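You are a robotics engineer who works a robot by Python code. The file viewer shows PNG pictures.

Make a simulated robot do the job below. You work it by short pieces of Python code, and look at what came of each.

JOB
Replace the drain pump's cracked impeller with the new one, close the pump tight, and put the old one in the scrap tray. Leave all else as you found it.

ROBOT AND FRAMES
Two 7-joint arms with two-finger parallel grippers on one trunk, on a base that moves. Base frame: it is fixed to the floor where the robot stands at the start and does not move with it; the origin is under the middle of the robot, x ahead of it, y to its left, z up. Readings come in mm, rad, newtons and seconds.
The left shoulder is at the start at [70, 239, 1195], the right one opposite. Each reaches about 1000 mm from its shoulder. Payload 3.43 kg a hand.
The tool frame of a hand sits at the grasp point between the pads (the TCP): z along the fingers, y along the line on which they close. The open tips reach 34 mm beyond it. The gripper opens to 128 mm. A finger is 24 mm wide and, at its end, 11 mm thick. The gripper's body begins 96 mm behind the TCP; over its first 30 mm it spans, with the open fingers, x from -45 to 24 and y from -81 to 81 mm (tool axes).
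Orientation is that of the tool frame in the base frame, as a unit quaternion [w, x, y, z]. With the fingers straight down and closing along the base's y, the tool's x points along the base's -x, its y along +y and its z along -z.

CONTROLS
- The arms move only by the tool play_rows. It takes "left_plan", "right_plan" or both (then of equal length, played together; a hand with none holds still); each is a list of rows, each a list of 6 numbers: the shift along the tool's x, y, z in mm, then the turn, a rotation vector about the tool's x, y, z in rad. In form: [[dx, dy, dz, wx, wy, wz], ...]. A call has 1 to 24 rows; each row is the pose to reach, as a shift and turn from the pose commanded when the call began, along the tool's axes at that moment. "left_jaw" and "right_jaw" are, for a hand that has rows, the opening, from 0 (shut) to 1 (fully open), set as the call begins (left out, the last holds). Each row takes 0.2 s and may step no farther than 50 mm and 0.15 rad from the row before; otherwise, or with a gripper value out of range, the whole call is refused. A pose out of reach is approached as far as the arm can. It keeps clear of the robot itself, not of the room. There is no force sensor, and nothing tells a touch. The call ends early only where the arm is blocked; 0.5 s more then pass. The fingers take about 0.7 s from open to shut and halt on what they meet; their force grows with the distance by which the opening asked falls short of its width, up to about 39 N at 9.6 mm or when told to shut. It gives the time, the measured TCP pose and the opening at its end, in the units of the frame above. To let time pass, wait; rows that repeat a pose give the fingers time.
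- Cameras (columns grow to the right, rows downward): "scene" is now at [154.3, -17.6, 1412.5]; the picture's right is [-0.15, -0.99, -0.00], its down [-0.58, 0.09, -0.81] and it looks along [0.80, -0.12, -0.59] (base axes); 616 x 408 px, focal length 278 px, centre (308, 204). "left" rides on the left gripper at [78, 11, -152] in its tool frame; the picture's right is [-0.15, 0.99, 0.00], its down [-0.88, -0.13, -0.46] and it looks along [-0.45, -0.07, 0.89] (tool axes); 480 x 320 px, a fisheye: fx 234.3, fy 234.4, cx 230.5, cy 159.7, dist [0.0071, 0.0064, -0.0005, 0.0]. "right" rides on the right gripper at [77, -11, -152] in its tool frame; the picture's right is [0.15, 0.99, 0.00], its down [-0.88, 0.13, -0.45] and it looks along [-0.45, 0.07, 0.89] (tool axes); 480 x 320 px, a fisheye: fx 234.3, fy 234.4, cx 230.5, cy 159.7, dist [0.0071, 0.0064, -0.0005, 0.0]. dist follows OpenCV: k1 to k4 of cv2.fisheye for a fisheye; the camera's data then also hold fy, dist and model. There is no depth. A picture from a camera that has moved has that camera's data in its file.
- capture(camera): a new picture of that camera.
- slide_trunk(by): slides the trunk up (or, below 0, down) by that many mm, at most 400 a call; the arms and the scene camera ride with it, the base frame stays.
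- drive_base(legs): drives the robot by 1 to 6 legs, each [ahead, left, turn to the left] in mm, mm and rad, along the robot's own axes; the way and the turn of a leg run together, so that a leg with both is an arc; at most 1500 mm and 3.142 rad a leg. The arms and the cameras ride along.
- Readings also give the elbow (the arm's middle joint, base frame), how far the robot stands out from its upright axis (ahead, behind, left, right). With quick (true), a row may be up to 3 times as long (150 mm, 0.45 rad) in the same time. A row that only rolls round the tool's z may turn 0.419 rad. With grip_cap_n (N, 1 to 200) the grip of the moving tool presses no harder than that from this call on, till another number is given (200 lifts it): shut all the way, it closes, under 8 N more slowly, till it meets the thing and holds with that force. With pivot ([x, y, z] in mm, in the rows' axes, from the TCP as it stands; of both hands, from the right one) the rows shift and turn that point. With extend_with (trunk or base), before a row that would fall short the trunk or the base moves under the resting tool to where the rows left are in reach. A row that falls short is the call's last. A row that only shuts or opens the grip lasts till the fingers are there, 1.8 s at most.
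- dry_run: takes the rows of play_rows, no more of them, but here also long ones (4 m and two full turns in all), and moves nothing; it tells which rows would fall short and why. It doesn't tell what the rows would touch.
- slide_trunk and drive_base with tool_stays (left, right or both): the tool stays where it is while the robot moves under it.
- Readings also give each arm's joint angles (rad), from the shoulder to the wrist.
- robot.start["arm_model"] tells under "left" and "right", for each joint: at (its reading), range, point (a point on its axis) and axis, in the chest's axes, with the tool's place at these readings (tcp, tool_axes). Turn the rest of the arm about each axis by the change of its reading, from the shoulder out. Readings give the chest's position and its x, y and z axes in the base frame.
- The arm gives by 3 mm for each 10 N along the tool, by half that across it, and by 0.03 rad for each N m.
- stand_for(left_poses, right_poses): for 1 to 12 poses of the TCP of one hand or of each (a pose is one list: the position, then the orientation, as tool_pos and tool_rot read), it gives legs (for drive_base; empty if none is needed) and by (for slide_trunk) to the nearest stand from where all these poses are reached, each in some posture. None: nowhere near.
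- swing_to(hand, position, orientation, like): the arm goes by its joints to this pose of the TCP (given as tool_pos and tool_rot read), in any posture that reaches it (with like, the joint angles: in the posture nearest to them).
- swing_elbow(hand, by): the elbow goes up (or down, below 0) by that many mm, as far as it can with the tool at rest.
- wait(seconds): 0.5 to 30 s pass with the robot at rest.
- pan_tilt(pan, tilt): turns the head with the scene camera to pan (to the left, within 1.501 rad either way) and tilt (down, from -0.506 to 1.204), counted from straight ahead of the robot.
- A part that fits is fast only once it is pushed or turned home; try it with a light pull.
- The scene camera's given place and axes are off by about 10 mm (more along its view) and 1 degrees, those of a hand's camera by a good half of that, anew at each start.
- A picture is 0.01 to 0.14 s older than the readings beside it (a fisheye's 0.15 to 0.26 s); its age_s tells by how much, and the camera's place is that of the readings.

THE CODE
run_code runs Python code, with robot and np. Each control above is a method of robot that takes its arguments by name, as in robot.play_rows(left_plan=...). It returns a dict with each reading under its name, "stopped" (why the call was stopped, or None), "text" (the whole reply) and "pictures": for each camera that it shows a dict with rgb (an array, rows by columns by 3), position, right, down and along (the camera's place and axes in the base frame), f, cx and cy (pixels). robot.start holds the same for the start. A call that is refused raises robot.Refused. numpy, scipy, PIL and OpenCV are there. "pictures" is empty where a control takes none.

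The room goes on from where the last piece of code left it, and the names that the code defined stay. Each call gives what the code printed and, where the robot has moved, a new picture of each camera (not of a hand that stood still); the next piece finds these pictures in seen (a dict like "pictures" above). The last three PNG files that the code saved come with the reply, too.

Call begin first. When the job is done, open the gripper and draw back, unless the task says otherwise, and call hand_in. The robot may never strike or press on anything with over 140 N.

Request:
begin()

```text
The code runs in /workdir/runs/start0.
t: 0.0
left_tool_pos: [612.1, -35.5, 1229.8]
left_tool_rot: [-0.001, 0.0, 1.0, 0.001]
left_finger_gap: 127.9
left_joint angles: [1.897, 0.103, -1.311, 1.251, -1.339, 1.937, -1.906]
left_elbow: [475.3, 253.1, 1339.8]
right_tool_pos: [503.6, -519.9, 1179.7]
right_tool_rot: [0.0, 0.0, 1.0, 0.001]
right_finger_gap: 128.0
right_joint angles: [-0.284, 2.155, 0.347, 1.705, 2.124, -1.506, 0.302]
right_elbow: [167.0, -591.9, 1424.1]
trunk travel left (down, up): [-675.0, 265.0]
robot x, y, heading: [4.1, 0.8, -0.007]
stands out: [662.0, 299.0, 329.0, 676.0]
chest position: [4.2, -1.2, 1194.2]
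chest axes: [[1.0, 0.0, -0.0038], [0.0, 1.0, 0.002], [0.0038, -0.002, 1.0]]
head pan, tilt: [-0.148, 0.621]
at 0 s; pictures: scene, right, left
```

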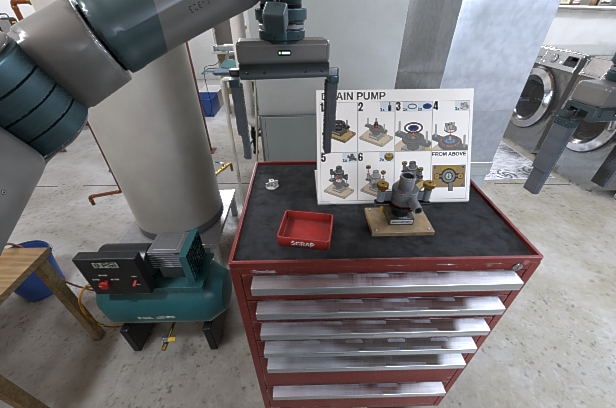

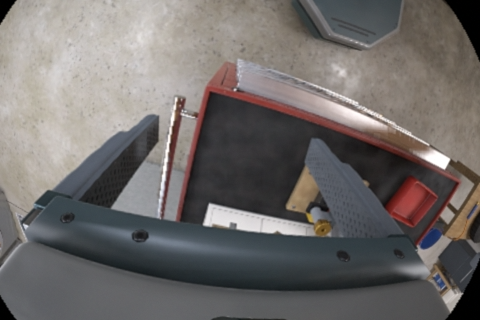

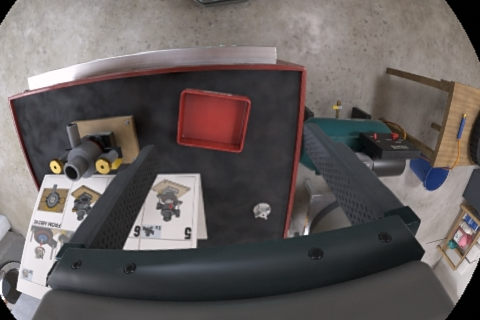

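```python
from PIL import Image
import cv2, json
S=robot.start
print(S.keys())
for k,p in S['pictures'].items():
    print(k,{a:(b if a!='rgb' else b.shape) for a,b in p.items()})
print(S['arm_model'])
im=Image.fromarray(S['pictures']['scene']['rgb'])
im.crop((300,80,490,250)).resize((1330,1190),Image.LANCZOS).save('a.png')
```

```text
dict_keys(['stopped', 'text', 't', 'left_tool_pos', 'left_tool_rot', 'left_finger_gap', 'left_joint angles', 'left_elbow', 'right_tool_pos', 'right_tool_rot', 'right_finger_gap', 'right_joint angles', 'right_elbow', 'trunk travel left (down, up)', 'robot x, y, heading', 'stands out', 'chest position', 'chest axes', 'head pan, tilt', 'pictures', 'arm_model'])
scene {'position': array([ 154.3,  -17.6, 1412.5]), 'right': array([-0.1482, -0.989 , -0.0014]), 'down': array([-0.5785,  0.0878, -0.811 ]), 'along': array([ 0.8021, -0.1194, -0.5851]), 'f': 278.5, 'cx': 308.0, 'cy': 204.0, 'age_s': 0.048, 'rgb': (408, 616, 3)}
right {'position': array([ 425.5, -531.7, 1332.6]), 'right': array([-1.459e-01,  9.893e-01,  4.000e-04]), 'down': array([0.8809, 0.1297, 0.4552]), 'along': array([ 0.4502,  0.0667, -0.8904]), 'f': 234.3, 'cx': 230.5, 'cy': 159.7, 'fy': 234.4, 'dist': array([ 0.0071,  0.0064, -0.0005,  0.    ]), 'model': 'fisheye', 'age_s': 0.193, 'rgb': (320, 480, 3)}
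left {'position': array([ 534.8,  -23. , 1382.6]), 'right': array([0.1478, 0.989 , 0.001 ]), 'down': array([ 0.8818, -0.1322,  0.4527]), 'along': array([ 0.4478, -0.066 , -0.8916]), 'f': 234.3, 'cx': 230.5, 'cy': 159.7, 'fy': 234.4, 'dist': array([ 0.0071,  0.0064, -0.0005,  0.    ]), 'model': 'fisheye', 'age_s': 0.204, 'rgb': (320, 480, 3)}
{'left': {'at': [1.897, 0.10263, -1.31127, 1.25227, -1.33884, 1.93819, -1.90573], 'range': [[-1.15192, 2.96706], [-0.40143, 2.56563], [-2.56563, 2.56563], [0.03491, 2.51327], [-2.86234, 2.86234], [-2.00713, 2.00713], [-3.00197, 3.00197]], 'point': [[65.5, 165.6, 0.3], [65.5, 241.8, 0.1], [186.4, 255.0, 41.5], [469.0, 254.5, 147.2], [530.8, 172.7, 193.5], [600.6, -28.8, 276.7], [600.9, -28.9, 221.7]], 'axis': [[0.0, -1.0, 0.002], [-0.324, 0.0019, 0.946], [-0.9411, -0.103, -0.3221], [0.338, -0.257, -0.9054], [-0.3047, 0.8803, -0.3636], [0.9443, 0.329, 0.0053], [-0.0066, 0.0028, 1.0]], 'slides': [False, False, False, False, False, False, False], 'tcp': [602.1, -29.4, 40.7], 'tool_axes': [[-1.0, -0.0004, -0.0066], [-0.0004, 1.0, -0.0028], [0.0066, -0.0028, -1.0]]}, 'right': {'at': [-0.28379, 2.15496, 0.3468, 1.70519, 2.12389, -1.50604, 0.30281], 'range': [[-1.15192, 2.96706], [-0.40143, 2.56563], [-2.56563, 2.56563], [0.03491, 2.51327], [-2.86234, 2.86234], [-2.00713, 2.00713], [-3.00197, 3.00197]], 'point': [[65.5, -161.0, 0.9], [65.5, -237.1, 1.1], [85.0, -344.2, 69.4], [162.8, -587.9, 229.2], [274.7, -582.0, 240.1], [492.8, -513.9, 226.6], [493.1, -514.1, 171.6]], 'axis': [[0.0, -1.0, 0.002], [-0.9611, 0.0005, 0.2763], [0.1524, -0.8331, 0.5317], [-0.1099, 0.5203, 0.8469], [0.9529, 0.2975, -0.0591], [0.2983, -0.9545, 0.0048], [0.0067, -0.0029, -1.0]], 'slides': [False, False, False, False, False, False, False], 'tcp': [494.4, -514.6, -9.4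], 'tool_axes': [[-1.0, -0.0001, -0.0067], [-0.0001, 1.0, -0.0029], [0.0067, -0.0029, -1.0]]}}
at 0 s; pictures: a.png
```

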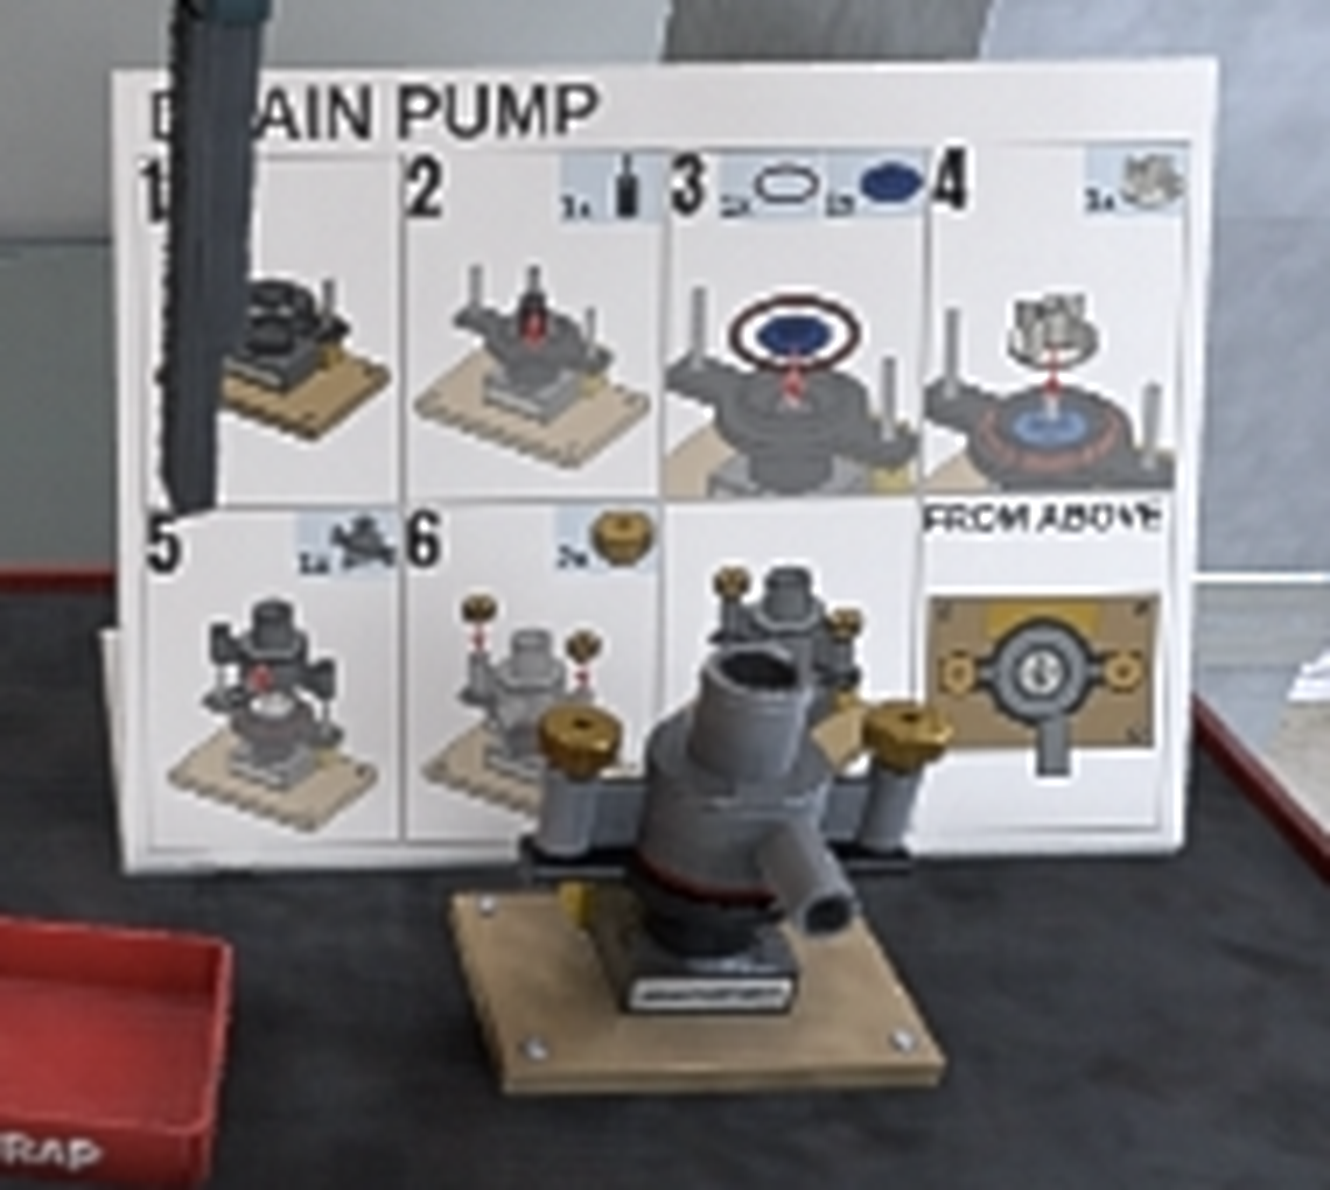

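```python
from scipy.spatial.transform import Rotation as Rot
import time
np.set_printoptions(precision=3,suppress=True,linewidth=150)
def ray(p,u,v):
    if p.get('model')=='fisheye':
        x=(u-p['cx'])/p['f']; y=(v-p['cy'])/p['fy']
        td=np.hypot(x,y); k=p['dist']; th=td
        for i in range(20):
            th=td/(1+k[0]*th**2+k[1]*th**4+k[2]*th**6+k[3]*th**8)
        s=np.sin(th)/td if td>1e-9 else 1
        d=np.array([x*s,y*s,np.cos(th)])
    else:
        d=np.array([(u-p['cx'])/p['f'],(v-p['cy'])/p['f'],1.])
    w=d[0]*np.array(p['right'])+d[1]*np.array(p['down'])+d[2]*np.array(p['along'])
    return np.array(p['position'],float),w/np.linalg.norm(w)
def proj(p,P):
    P=np.asarray(P,float); d=P-np.array(p['position'])
    x=d@np.array(p['right']);y=d@np.array(p['down']);z=d@np.array(p['along'])
    if p.get('model')=='fisheye':
        r=np.hypot(x,y); th=np.arctan2(r,z); k=p['dist']
        td=th*(1+k[0]*th**2+k[1]*th**4+k[2]*th**6+k[3]*th**8)
        s=td/np.maximum(r,1e-9)
        return np.stack([p['cx']+p['f']*x*s,p['cy']+p['fy']*y*s],-1)
    return np.stack([p['cx']+p['f']*x/z,p['cy']+p['f']*y/z],-1)
def tri(*obs):
    A=np.zeros((3,3));b=np.zeros(3);rs=[]
    for p,u,v in obs:
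        o,d=ray(p,u,v);M=np.eye(3)-np.outer(d,d);A+=M;b+=M@o;rs.append((o,M))
    X=np.linalg.solve(A,b)
    return X,[round(float(np.linalg.norm(M@(X-o))),1) for o,M in rs]
def onz(p,u,v,z):
    o,d=ray(p,u,v);return o+d*(z-o[2])/d[2]
def crop(p,box,s,name,grid=True):
    rgb=p['rgb'] if isinstance(p,dict) else p
    x0,y0,x1,y1=[int(a) for a in box]
    im=np.array(Image.fromarray(rgb).crop((x0,y0,x1,y1)).resize(((x1-x0)*s,(y1-y0)*s),Image.BICUBIC))
    if grid:
        st=10 if s>=5 else 20
        for x in range((x0//st+1)*st,x1,st):
            X=int((x-x0+.5)*s);cv2.line(im,(X,0),(X,8),(0,255,0),1);cv2.putText(im,str(x),(X-12,20),0,.38,(0,255,0),1)
        for y in range((y0//st+1)*st,y1,st):
            Y=int((y-y0+.5)*s);cv2.line(im,(0,Y),(8,Y),(0,255,0),1);cv2.putText(im,str(y),(10,Y+4),0,.38,(0,255,0),1)
    if name: Image.fromarray(im).save(name)
    return im
P0=S['pictures']
sc,l,r=P0['scene'],P0['left'],P0['right']
print('nutL',tri((sc,382.5,184.5),(l,103,166)))
print('nutR',tri((sc,429.5,184),(l,56,167),(r,322,229)))
print('inlet',tri((sc,408,175),(l,72,171)))
print('imp',tri((sc,272,184),(l,262,210)))
print('cab FL',tri((sc,229,263),(l,305,67)))
print('cab FR',tri((sc,543,257),(l,10,98),(r,208,87)))
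print('tray',tri((sc,277,238),(l,251,97)),tri((sc,330,243),(l,181,90)))
crop(l,(0,60,320,300),4,'a.png')
crop(r,(180,60,480,260),4,'b.png')
```

```text
nutL (array([ 673.764, -266.788, 1067.963]), [4.1, 4.1])
nutR (array([ 647.94 , -360.288, 1083.523]), [8.6, 6.4, 4.3])
inlet (array([ 663.22 , -318.234, 1093.564]), [5.2, 5.2])
imp (array([875.649,  -8.872, 973.119]), [7.0, 7.0])
cab FL (array([578.65 ,  95.541, 970.681]), [8.0, 8.0])
cab FR (array([ 490.023, -560.373,  975.066]), [8.0, 7.1, 3.8])
tray (array([619.048,  -8.413, 988.614]), [8.4, 8.4]) (array([ 589.403, -124.404,  982.562]), [6.9, 6.9])
at 0 s; pictures: a.png, b.png
```

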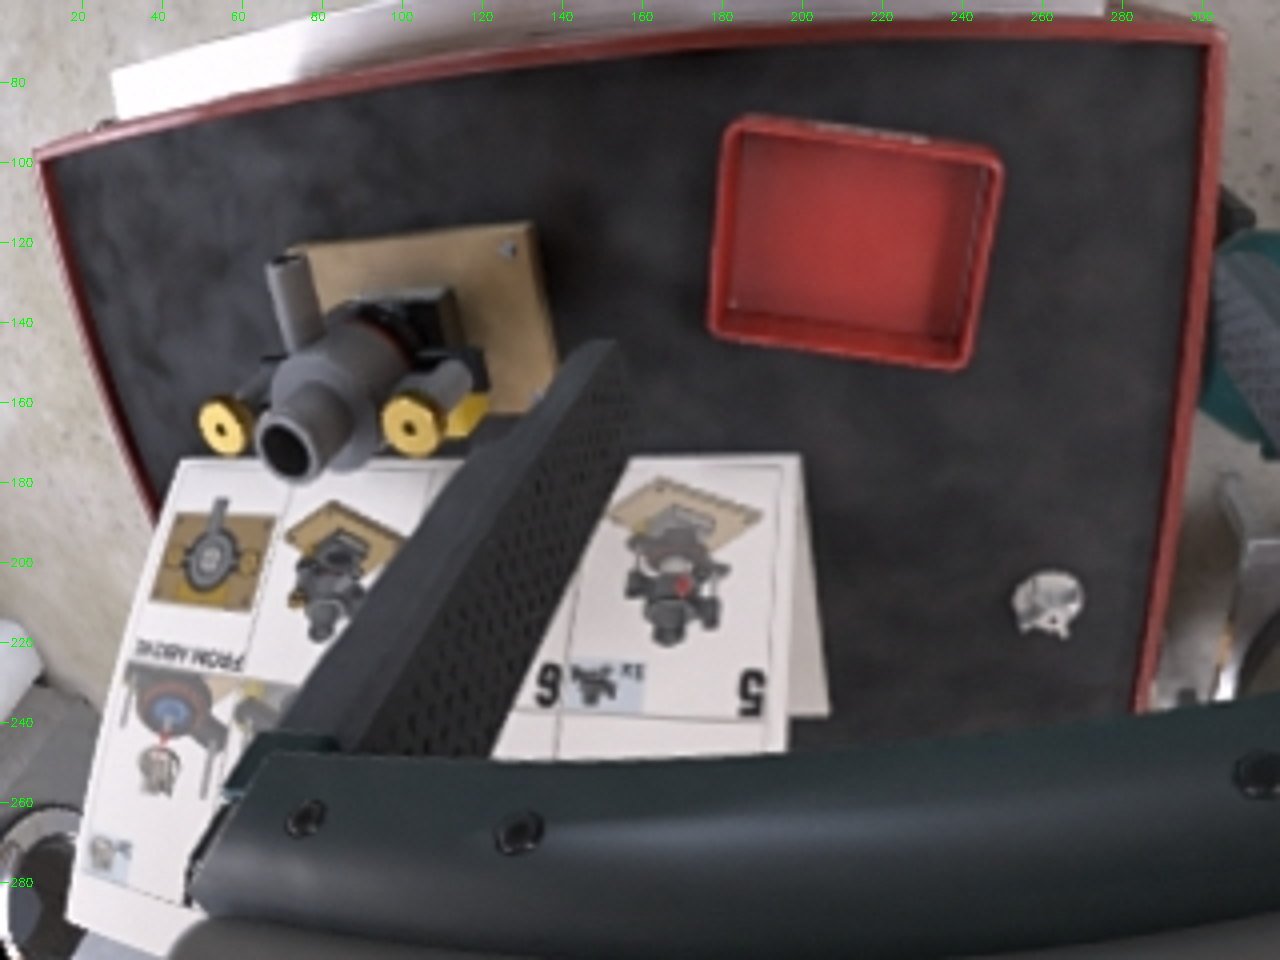

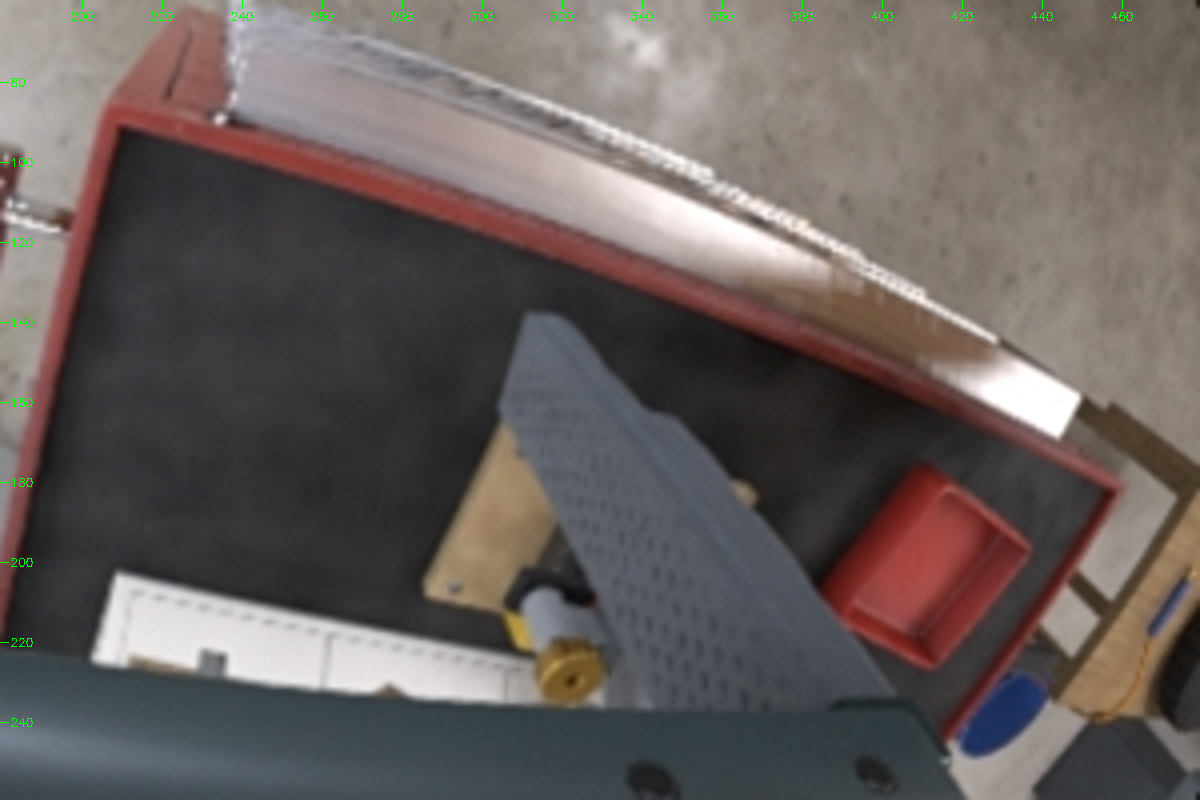

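```python
def q2R(q): return Rot.from_quat([q[1],q[2],q[3],q[0]]).as_matrix()
def R2q(R):
    q=Rot.from_matrix(R).as_quat(); return [float(q[3]),float(q[0]),float(q[1]),float(q[2])]
RD=np.diag([-1.,1,-1])
def Rz(a): return Rot.from_rotvec([0,0,a]).as_matrix()
def Ry(a): return Rot.from_rotvec([0,a,0]).as_matrix()
def Rx(a): return Rot.from_rotvec([a,0,0]).as_matrix()
def down(yaw=0.,pitch=0.):
    # pitch>0: fingers lean forward (tips away from camera side)
    return Rz(yaw)@Ry(-pitch)@RD
ST={'last':S}
def pose(h,res=None):
    res=res or ST['last']; return np.array(res[h+'_tool_pos'],float),q2R(res[h+'_tool_rot'])
CMD={h:pose(h) for h in('left','right')}
def upd(res):
    ST['last']=res
    if res.get('stopped'): print('STOPPED',res['stopped'])
    return res
def yawof(R): return float(np.arctan2(-R[1,0],-R[0,0]))
def show(h):
    p,R=pose(h);L=ST['last']
    print(h,'t',L['t'],'pos',p,'yaw %.3f'%yawof(R),'z',R[:,2],'gap',L[h+'_finger_gap'],'err',p-CMD[h][0],'q',L[h+'_joint angles'])
def mkrows(h,way,step=40,ang=0.13,base=None):
    p0,R0=base or CMD[h]; pc,Rc=p0,R0; out=[]
    for p,R in way:
        p=np.asarray(p,float)
        rv=Rot.from_matrix(Rc.T@R).as_rotvec()
        n=max(1,int(np.ceil(np.linalg.norm(p-pc)/step-1e-6)),int(np.ceil(np.linalg.norm(rv)/ang-1e-6)))
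        for i in range(1,n+1):
            out.append((pc+(p-pc)*i/n,Rc@Rot.from_rotvec(rv*i/n).as_matrix()))
        pc,Rc=p,R
    return out
def rel(base,poses):
    p0,R0=base
    return [[float(a) for a in np.r_[R0.T@(p-p0),Rot.from_matrix(R0.T@R).as_rotvec()]] for p,R in poses]
def play(h,poses,jaw=None,n=24,**kw):
    res=None
    for i in range(0,len(poses),n):
        ch=poses[i:i+n]
        a={h+'_plan':rel(CMD[h],ch)}
        if jaw is not None: a[h+'_jaw']=float(jaw)
        res=upd(robot.play_rows(**a,**kw))
        CMD[h]=ch[-1]
        if res.get('stopped'):
            print(res['text']); CMD[h]=pose(h); break
    return res
def go(h,p=None,R=None,jaw=None,step=40,ang=0.13,**kw):
    p=CMD[h][0] if p is None else np.asarray(p,float); R=CMD[h][1] if R is None else R
    return play(h,mkrows(h,[(p,R)],step,ang),jaw,**kw)
def dry(h,way):
    r=robot.dry_run(**{h+'_plan':rel(CMD[h],[(np.asarray(p,float),R) for p,R in way])}); print(r['text']); return r
print('card BL',tri((sc,317.5,204.5),(l,199,173)),'BR',tri((sc,469,201.5),(l,44,175),(r,208,203)))
print('card TR',tri((sc,473.5,88.5),(l,17,289)))
print('board',tri((sc,371.5,234),(l,132,115)))
dry('right',[([560,-330,1200],down(-0.13))])
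dry('left',[([560,100,1230],down(0))])
```

```text
card BL (array([ 770.002, -130.5  ,  957.658]), [5.5, 5.5]) BR (array([ 706.341, -537.627,  974.359]), [6.7, 5.5, 3.6])
card TR (array([ 879.844, -582.751, 1220.868]), [1.8, 1.8])
board (array([ 619.759, -234.067,  966.664]), [5.2, 5.2])
every row is in reach
every row is in reach
at 0 s; pictures: scene
```

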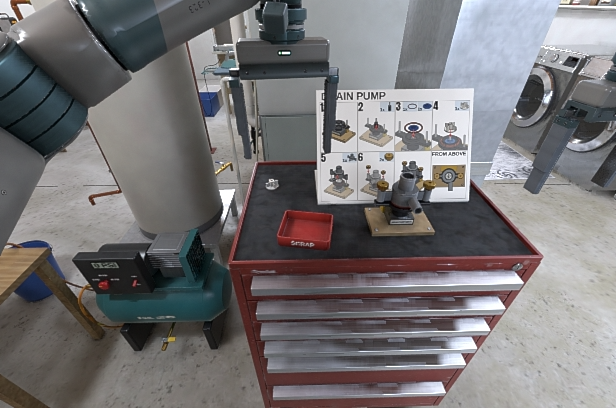

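```python
go('left',[612,120,1230]); show('left')
go('right',[520,-330,1220],down(-0.14,0.3)); show('right')
r=robot.capture(camera='right'); print(r.keys()); print(r['text'])
VR=[r['pictures']['right']]
crop(VR[-1],(60,20,420,260),4,'a.png')
```

```text
left t 2.3 pos [ 612.2  123.7 1232.3] yaw 0.000 z [-0.002  0.002 -1.   ] gap 127.9 err [0.2 3.7 2.3] q [2.079, 0.449, -1.632, 1.477, -1.127, 1.77, -2.082]
right t 4.6 pos [ 519.8 -327.2 1216.6] yaw -0.139 z [ 0.288 -0.046 -0.956] gap 128.0 err [-0.2  2.8 -3.4] q [-0.274, 2.377, 0.559, 2.053, 2.079, -1.176, 0.955]
dict_keys(['stopped', 'text', 'taken', 'pictures'])
taken
at 5 s; pictures: scene, right, left, a.png
```

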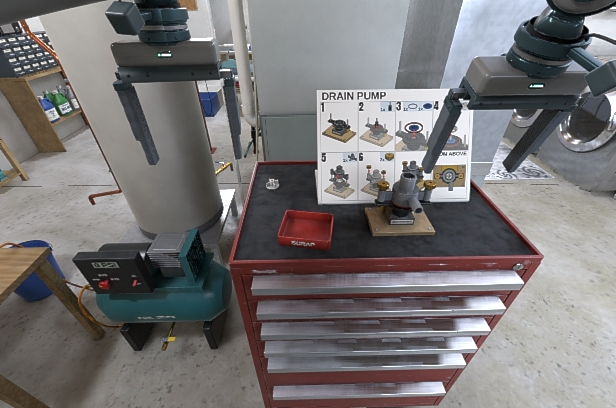

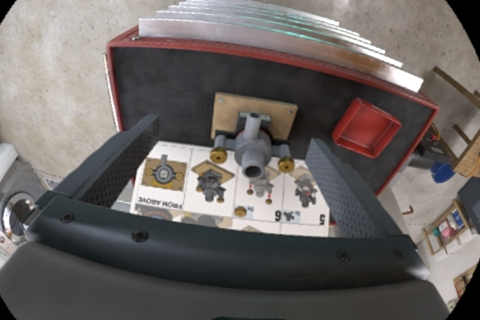

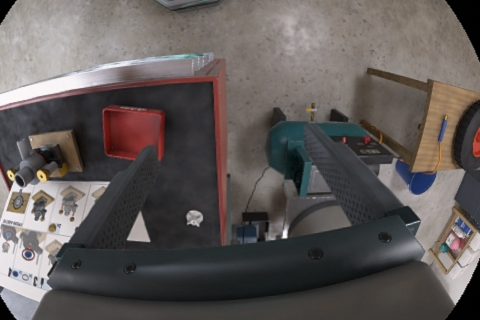

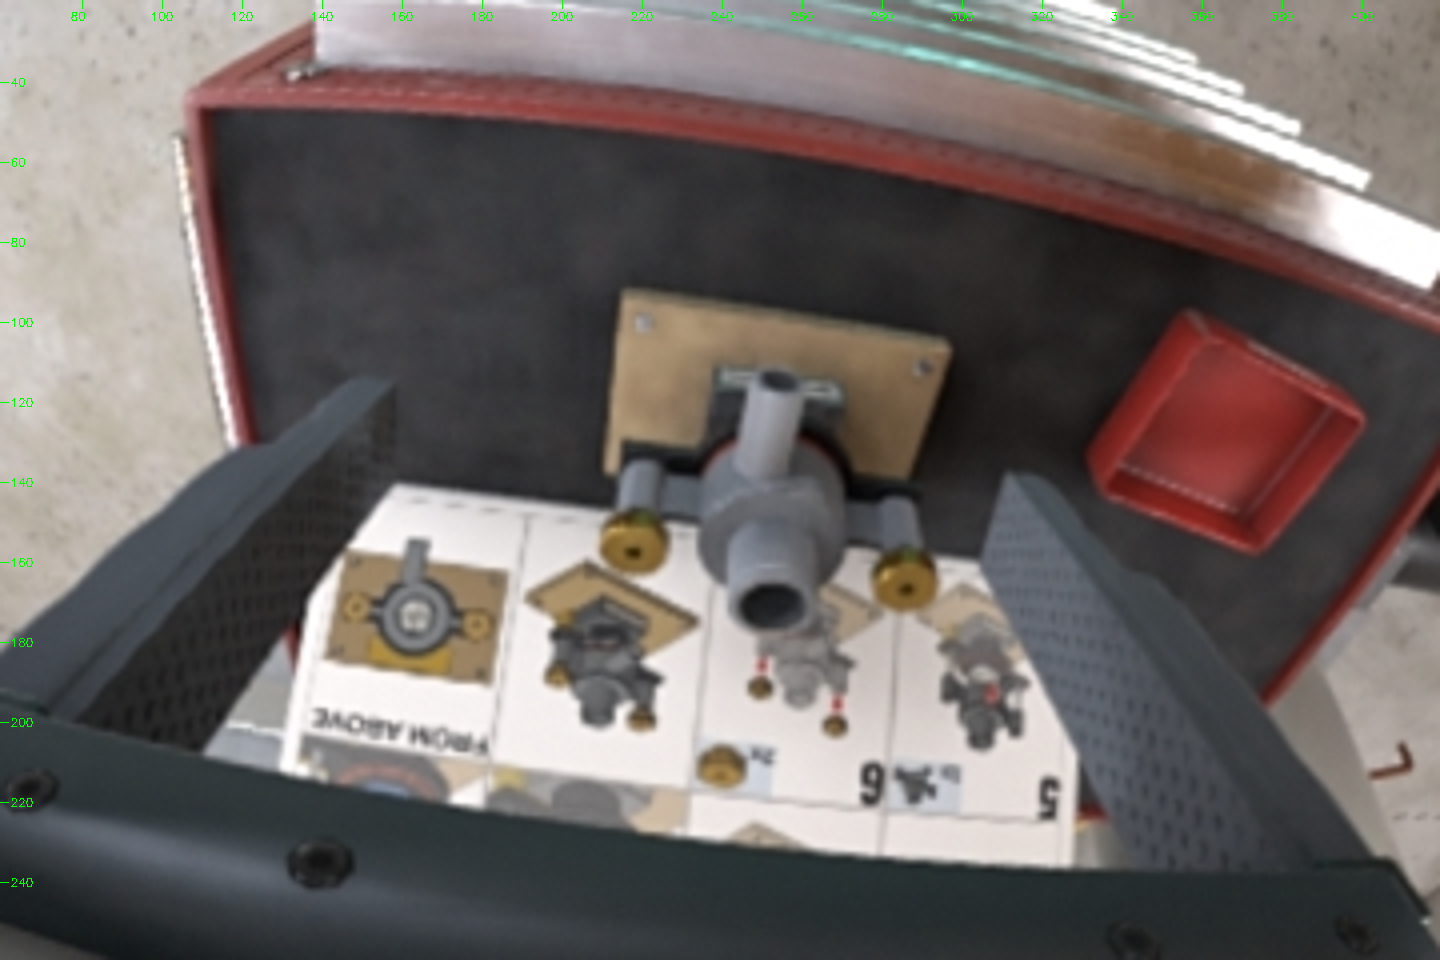

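```python
upd(robot.wait(seconds=1.0)); show('left'); show('right')
print(ST['last']['text'])
def cap(h):
    return robot.capture(camera=h)['pictures'][h]
def snap(h,w=0.5):
    upd(robot.wait(seconds=w)); p=cap(h); p['tool']=pose(h); return p
VR=[snap('right')]
go('right',[690,-400,1215],down(-0.14,0.55)); VR.append(snap('right')); show('right')
def rot180(p,box,s,name):
    im=crop(p,box,s,None,False); Image.fromarray(im[::-1,::-1]).save(name)
rot180(VR[-1],(60,0,420,250),4,'a.png')
go('right',[710,-260,1215],down(-0.14,0.55)); VR.append(snap('right')); show('right')
rot180(VR[-1],(60,0,420,250),4,'b.png')
```

```text
left t 5.6 pos [ 612.6  123.9 1232.3] yaw 0.000 z [-0.002  0.002 -1.   ] gap 127.9 err [0.6 3.9 2.3] q [2.08, 0.447, -1.632, 1.471, -1.126, 1.773, -2.086]
right t 5.6 pos [ 520.2 -326.8 1216.6] yaw -0.139 z [ 0.288 -0.044 -0.957] gap 128.0 err [ 0.2  3.2 -3.4] q [-0.276, 2.379, 0.559, 2.053, 2.079, -1.176, 0.955]
t: 5.6
left_tool_pos: [612.6, 123.9, 1232.3]
left_tool_rot: [-0.001, 0.0, 1.0, 0.001]
left_finger_gap: 127.9
left_joint angles: [2.08, 0.447, -1.632, 1.471, -1.126, 1.773, -2.086]
left_elbow: [420.5, 396.7, 1390.1]
right_tool_pos: [520.2, -326.8, 1216.6]
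right_tool_rot: [0.147, 0.069, 0.987, -0.012]
right_finger_gap: 128.0
right_joint angles: [-0.276, 2.379, 0.559, 2.053, 2.079, -1.176, 0.955]
right_elbow: [183.6, -521.6, 1497.7]
trunk travel left (down, up): [-675.0, 265.0]
robot x, y, heading: [4.1, 0.8, -0.007]
stands out: [665.0, 299.0, 468.0, 611.0]
chest position: [5.1, 0.1, 1194.4]
chest axes: [[1.0, 0.0, -0.0036], [0.0, 1.0, 0.0007], [0.0036, -0.0007, 1.0]]
head pan, tilt: [-0.148, 0.621]
right t 8.2 pos [ 688.8 -399.2 1214.1] yaw -0.136 z [ 0.516 -0.074 -0.853] gap 128.0 err [-1.2  0.8 -0.9] q [-0.539, 2.37, 0.597, 1.703, 1.824, -0.984, 0.812]
right t 10.3 pos [ 708.4 -260.6 1215.2] yaw -0.136 z [ 0.518 -0.074 -0.852] gap 128.0 err [-1.6 -0.6  0.2] q [-0.75, 2.513, 0.934, 1.705, 1.7, -1.14, 1.1]
at 10 s; pictures: scene, right, a.png, b.png
```

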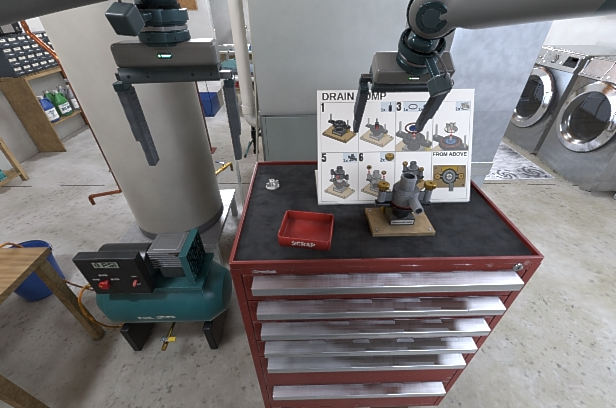

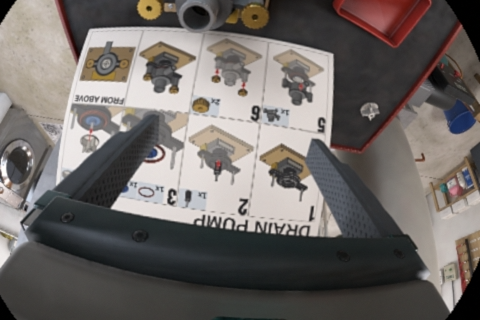

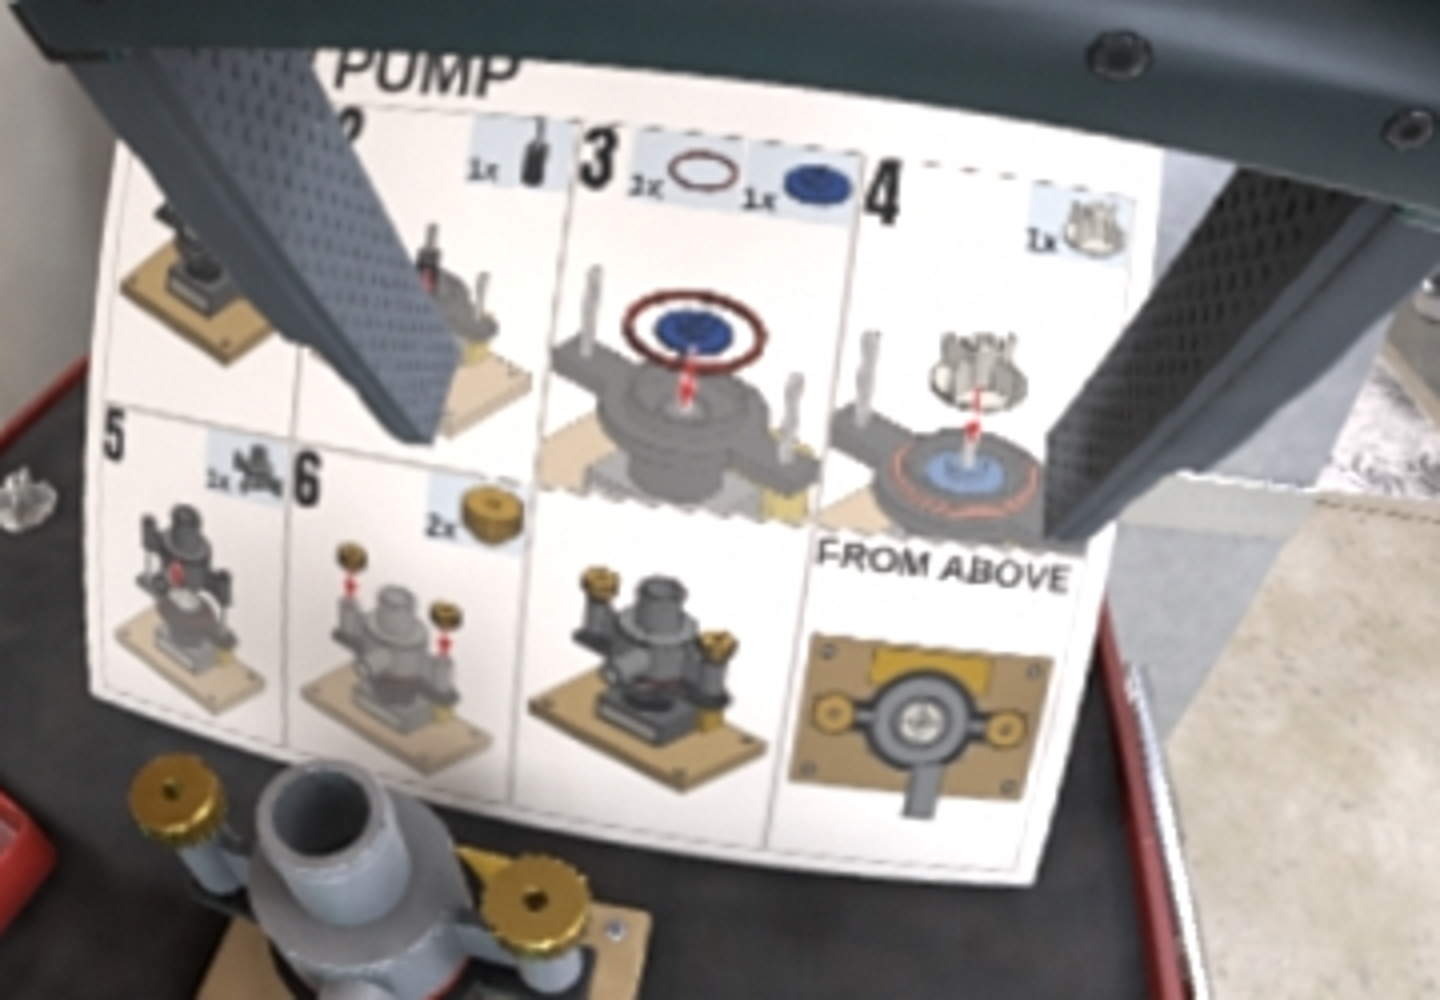

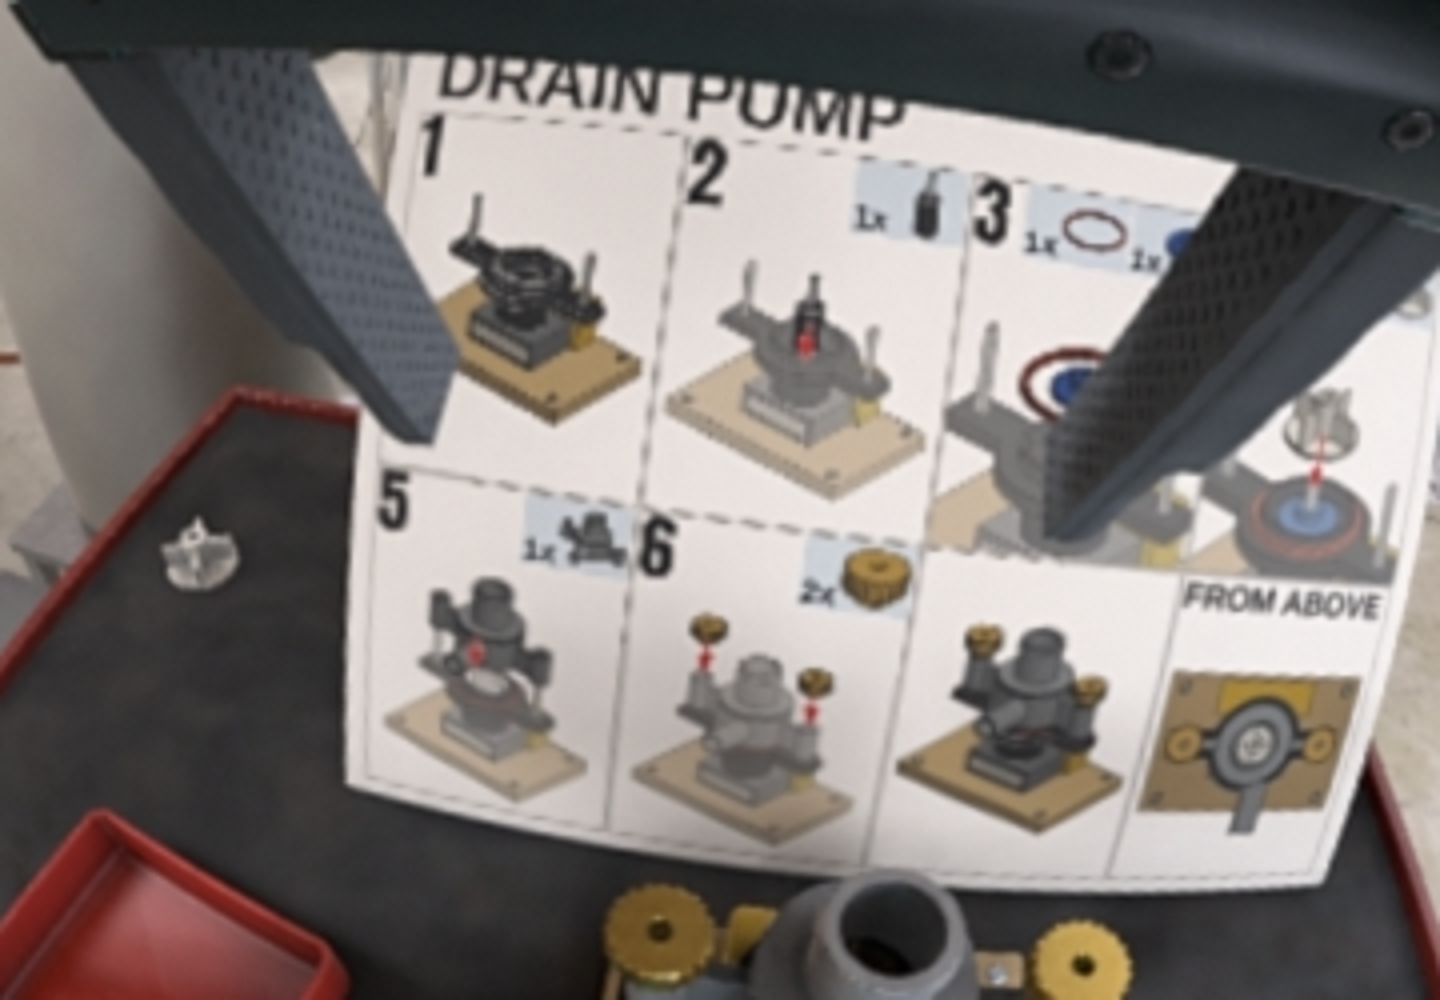

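```python
go('right',[660,-315,1200],down(-0.14,0.0))
V=[]
for p,y in [([650,-315,1160],-0.14),([640,-330,1160],-1.0),([650,-330,1160],-1.75),([650,-300,1160],0.7),([660,-300,1160],1.45),([660,-310,1165],2.3),([665,-315,1165],3.0)]:
    go('right',p,down(y)); V.append(snap('right')); show('right')
def sheet(ims,n,name):
    h=max(i.shape[0] for i in ims);w=max(i.shape[1] for i in ims)
    m=(len(ims)+n-1)//n; o=np.zeros((m*h,n*w,3),np.uint8)
    for k,i in enumerate(ims): o[k//n*h:k//n*h+i.shape[0],k%n*w:k%n*w+i.shape[1]]=i
    Image.fromarray(o).save(name)
sheet([crop(v,(130,20,330,220),4,None) for v in V[:4]],2,'a.png')
sheet([crop(v,(130,20,330,220),4,None) for v in V[4:]],2,'b.png')
```

```text
right t 14.0 pos [ 648.  -315.9 1160.2] yaw -0.136 z [ 0.  0. -1.] gap 128.0 err [-2.  -0.9  0.2] q [-0.867, 2.468, 0.944, 1.482, 2.108, -1.491, 0.754]
right t 16.5 pos [ 638.4 -327.9 1159.9] yaw -0.997 z [ 0.003 -0.004 -1.   ] gap 128.0 err [-1.6  2.1 -0.1] q [-0.778, 2.485, 0.792, 1.511, 2.185, -1.419, 1.56]
right t 19.6 pos [ 647.5 -327.  1160.5] yaw -1.751 z [-0.003  0.    -1.   ] gap 128.0 err [-2.5  3.   0.5] q [-0.798, 2.499, 0.805, 1.468, 2.192, -1.433, 2.293]
right t 24.4 pos [ 647.3 -298.3 1160.4] yaw 0.700 z [ 0.004  0.001 -1.   ] gap 128.0 err [-2.7  1.7  0.4] q [-0.991, 2.438, 1.178, 1.494, 1.995, -1.604, 0.012]
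right t 26.6 pos [ 658.7 -298.1 1161. ] yaw 1.450 z [-0.004 -0.001 -1.   ] gap 128.0 err [-1.3  1.9  1. ] q [-1.014, 2.457, 1.194, 1.44, 1.99, -1.623, -0.768]
right t 29.0 pos [ 657.8 -307.2 1165.3] yaw 2.299 z [-0.004  0.002 -1.   ] gap 128.0 err [-2.2  2.8  0.3] q [-0.983, 2.456, 1.143, 1.429, 2.014, -1.607, -1.644]
right t 31.2 pos [ 664.3 -312.9 1165. ] yaw 2.999 z [-0.004  0.002 -1.   ] gap 128.0 err [-0.7  2.1  0. ] q [-0.991, 2.456, 1.15, 1.405, 2.009, -1.616, -2.365]
at 31 s; pictures: scene, right, a.png, b.png
```

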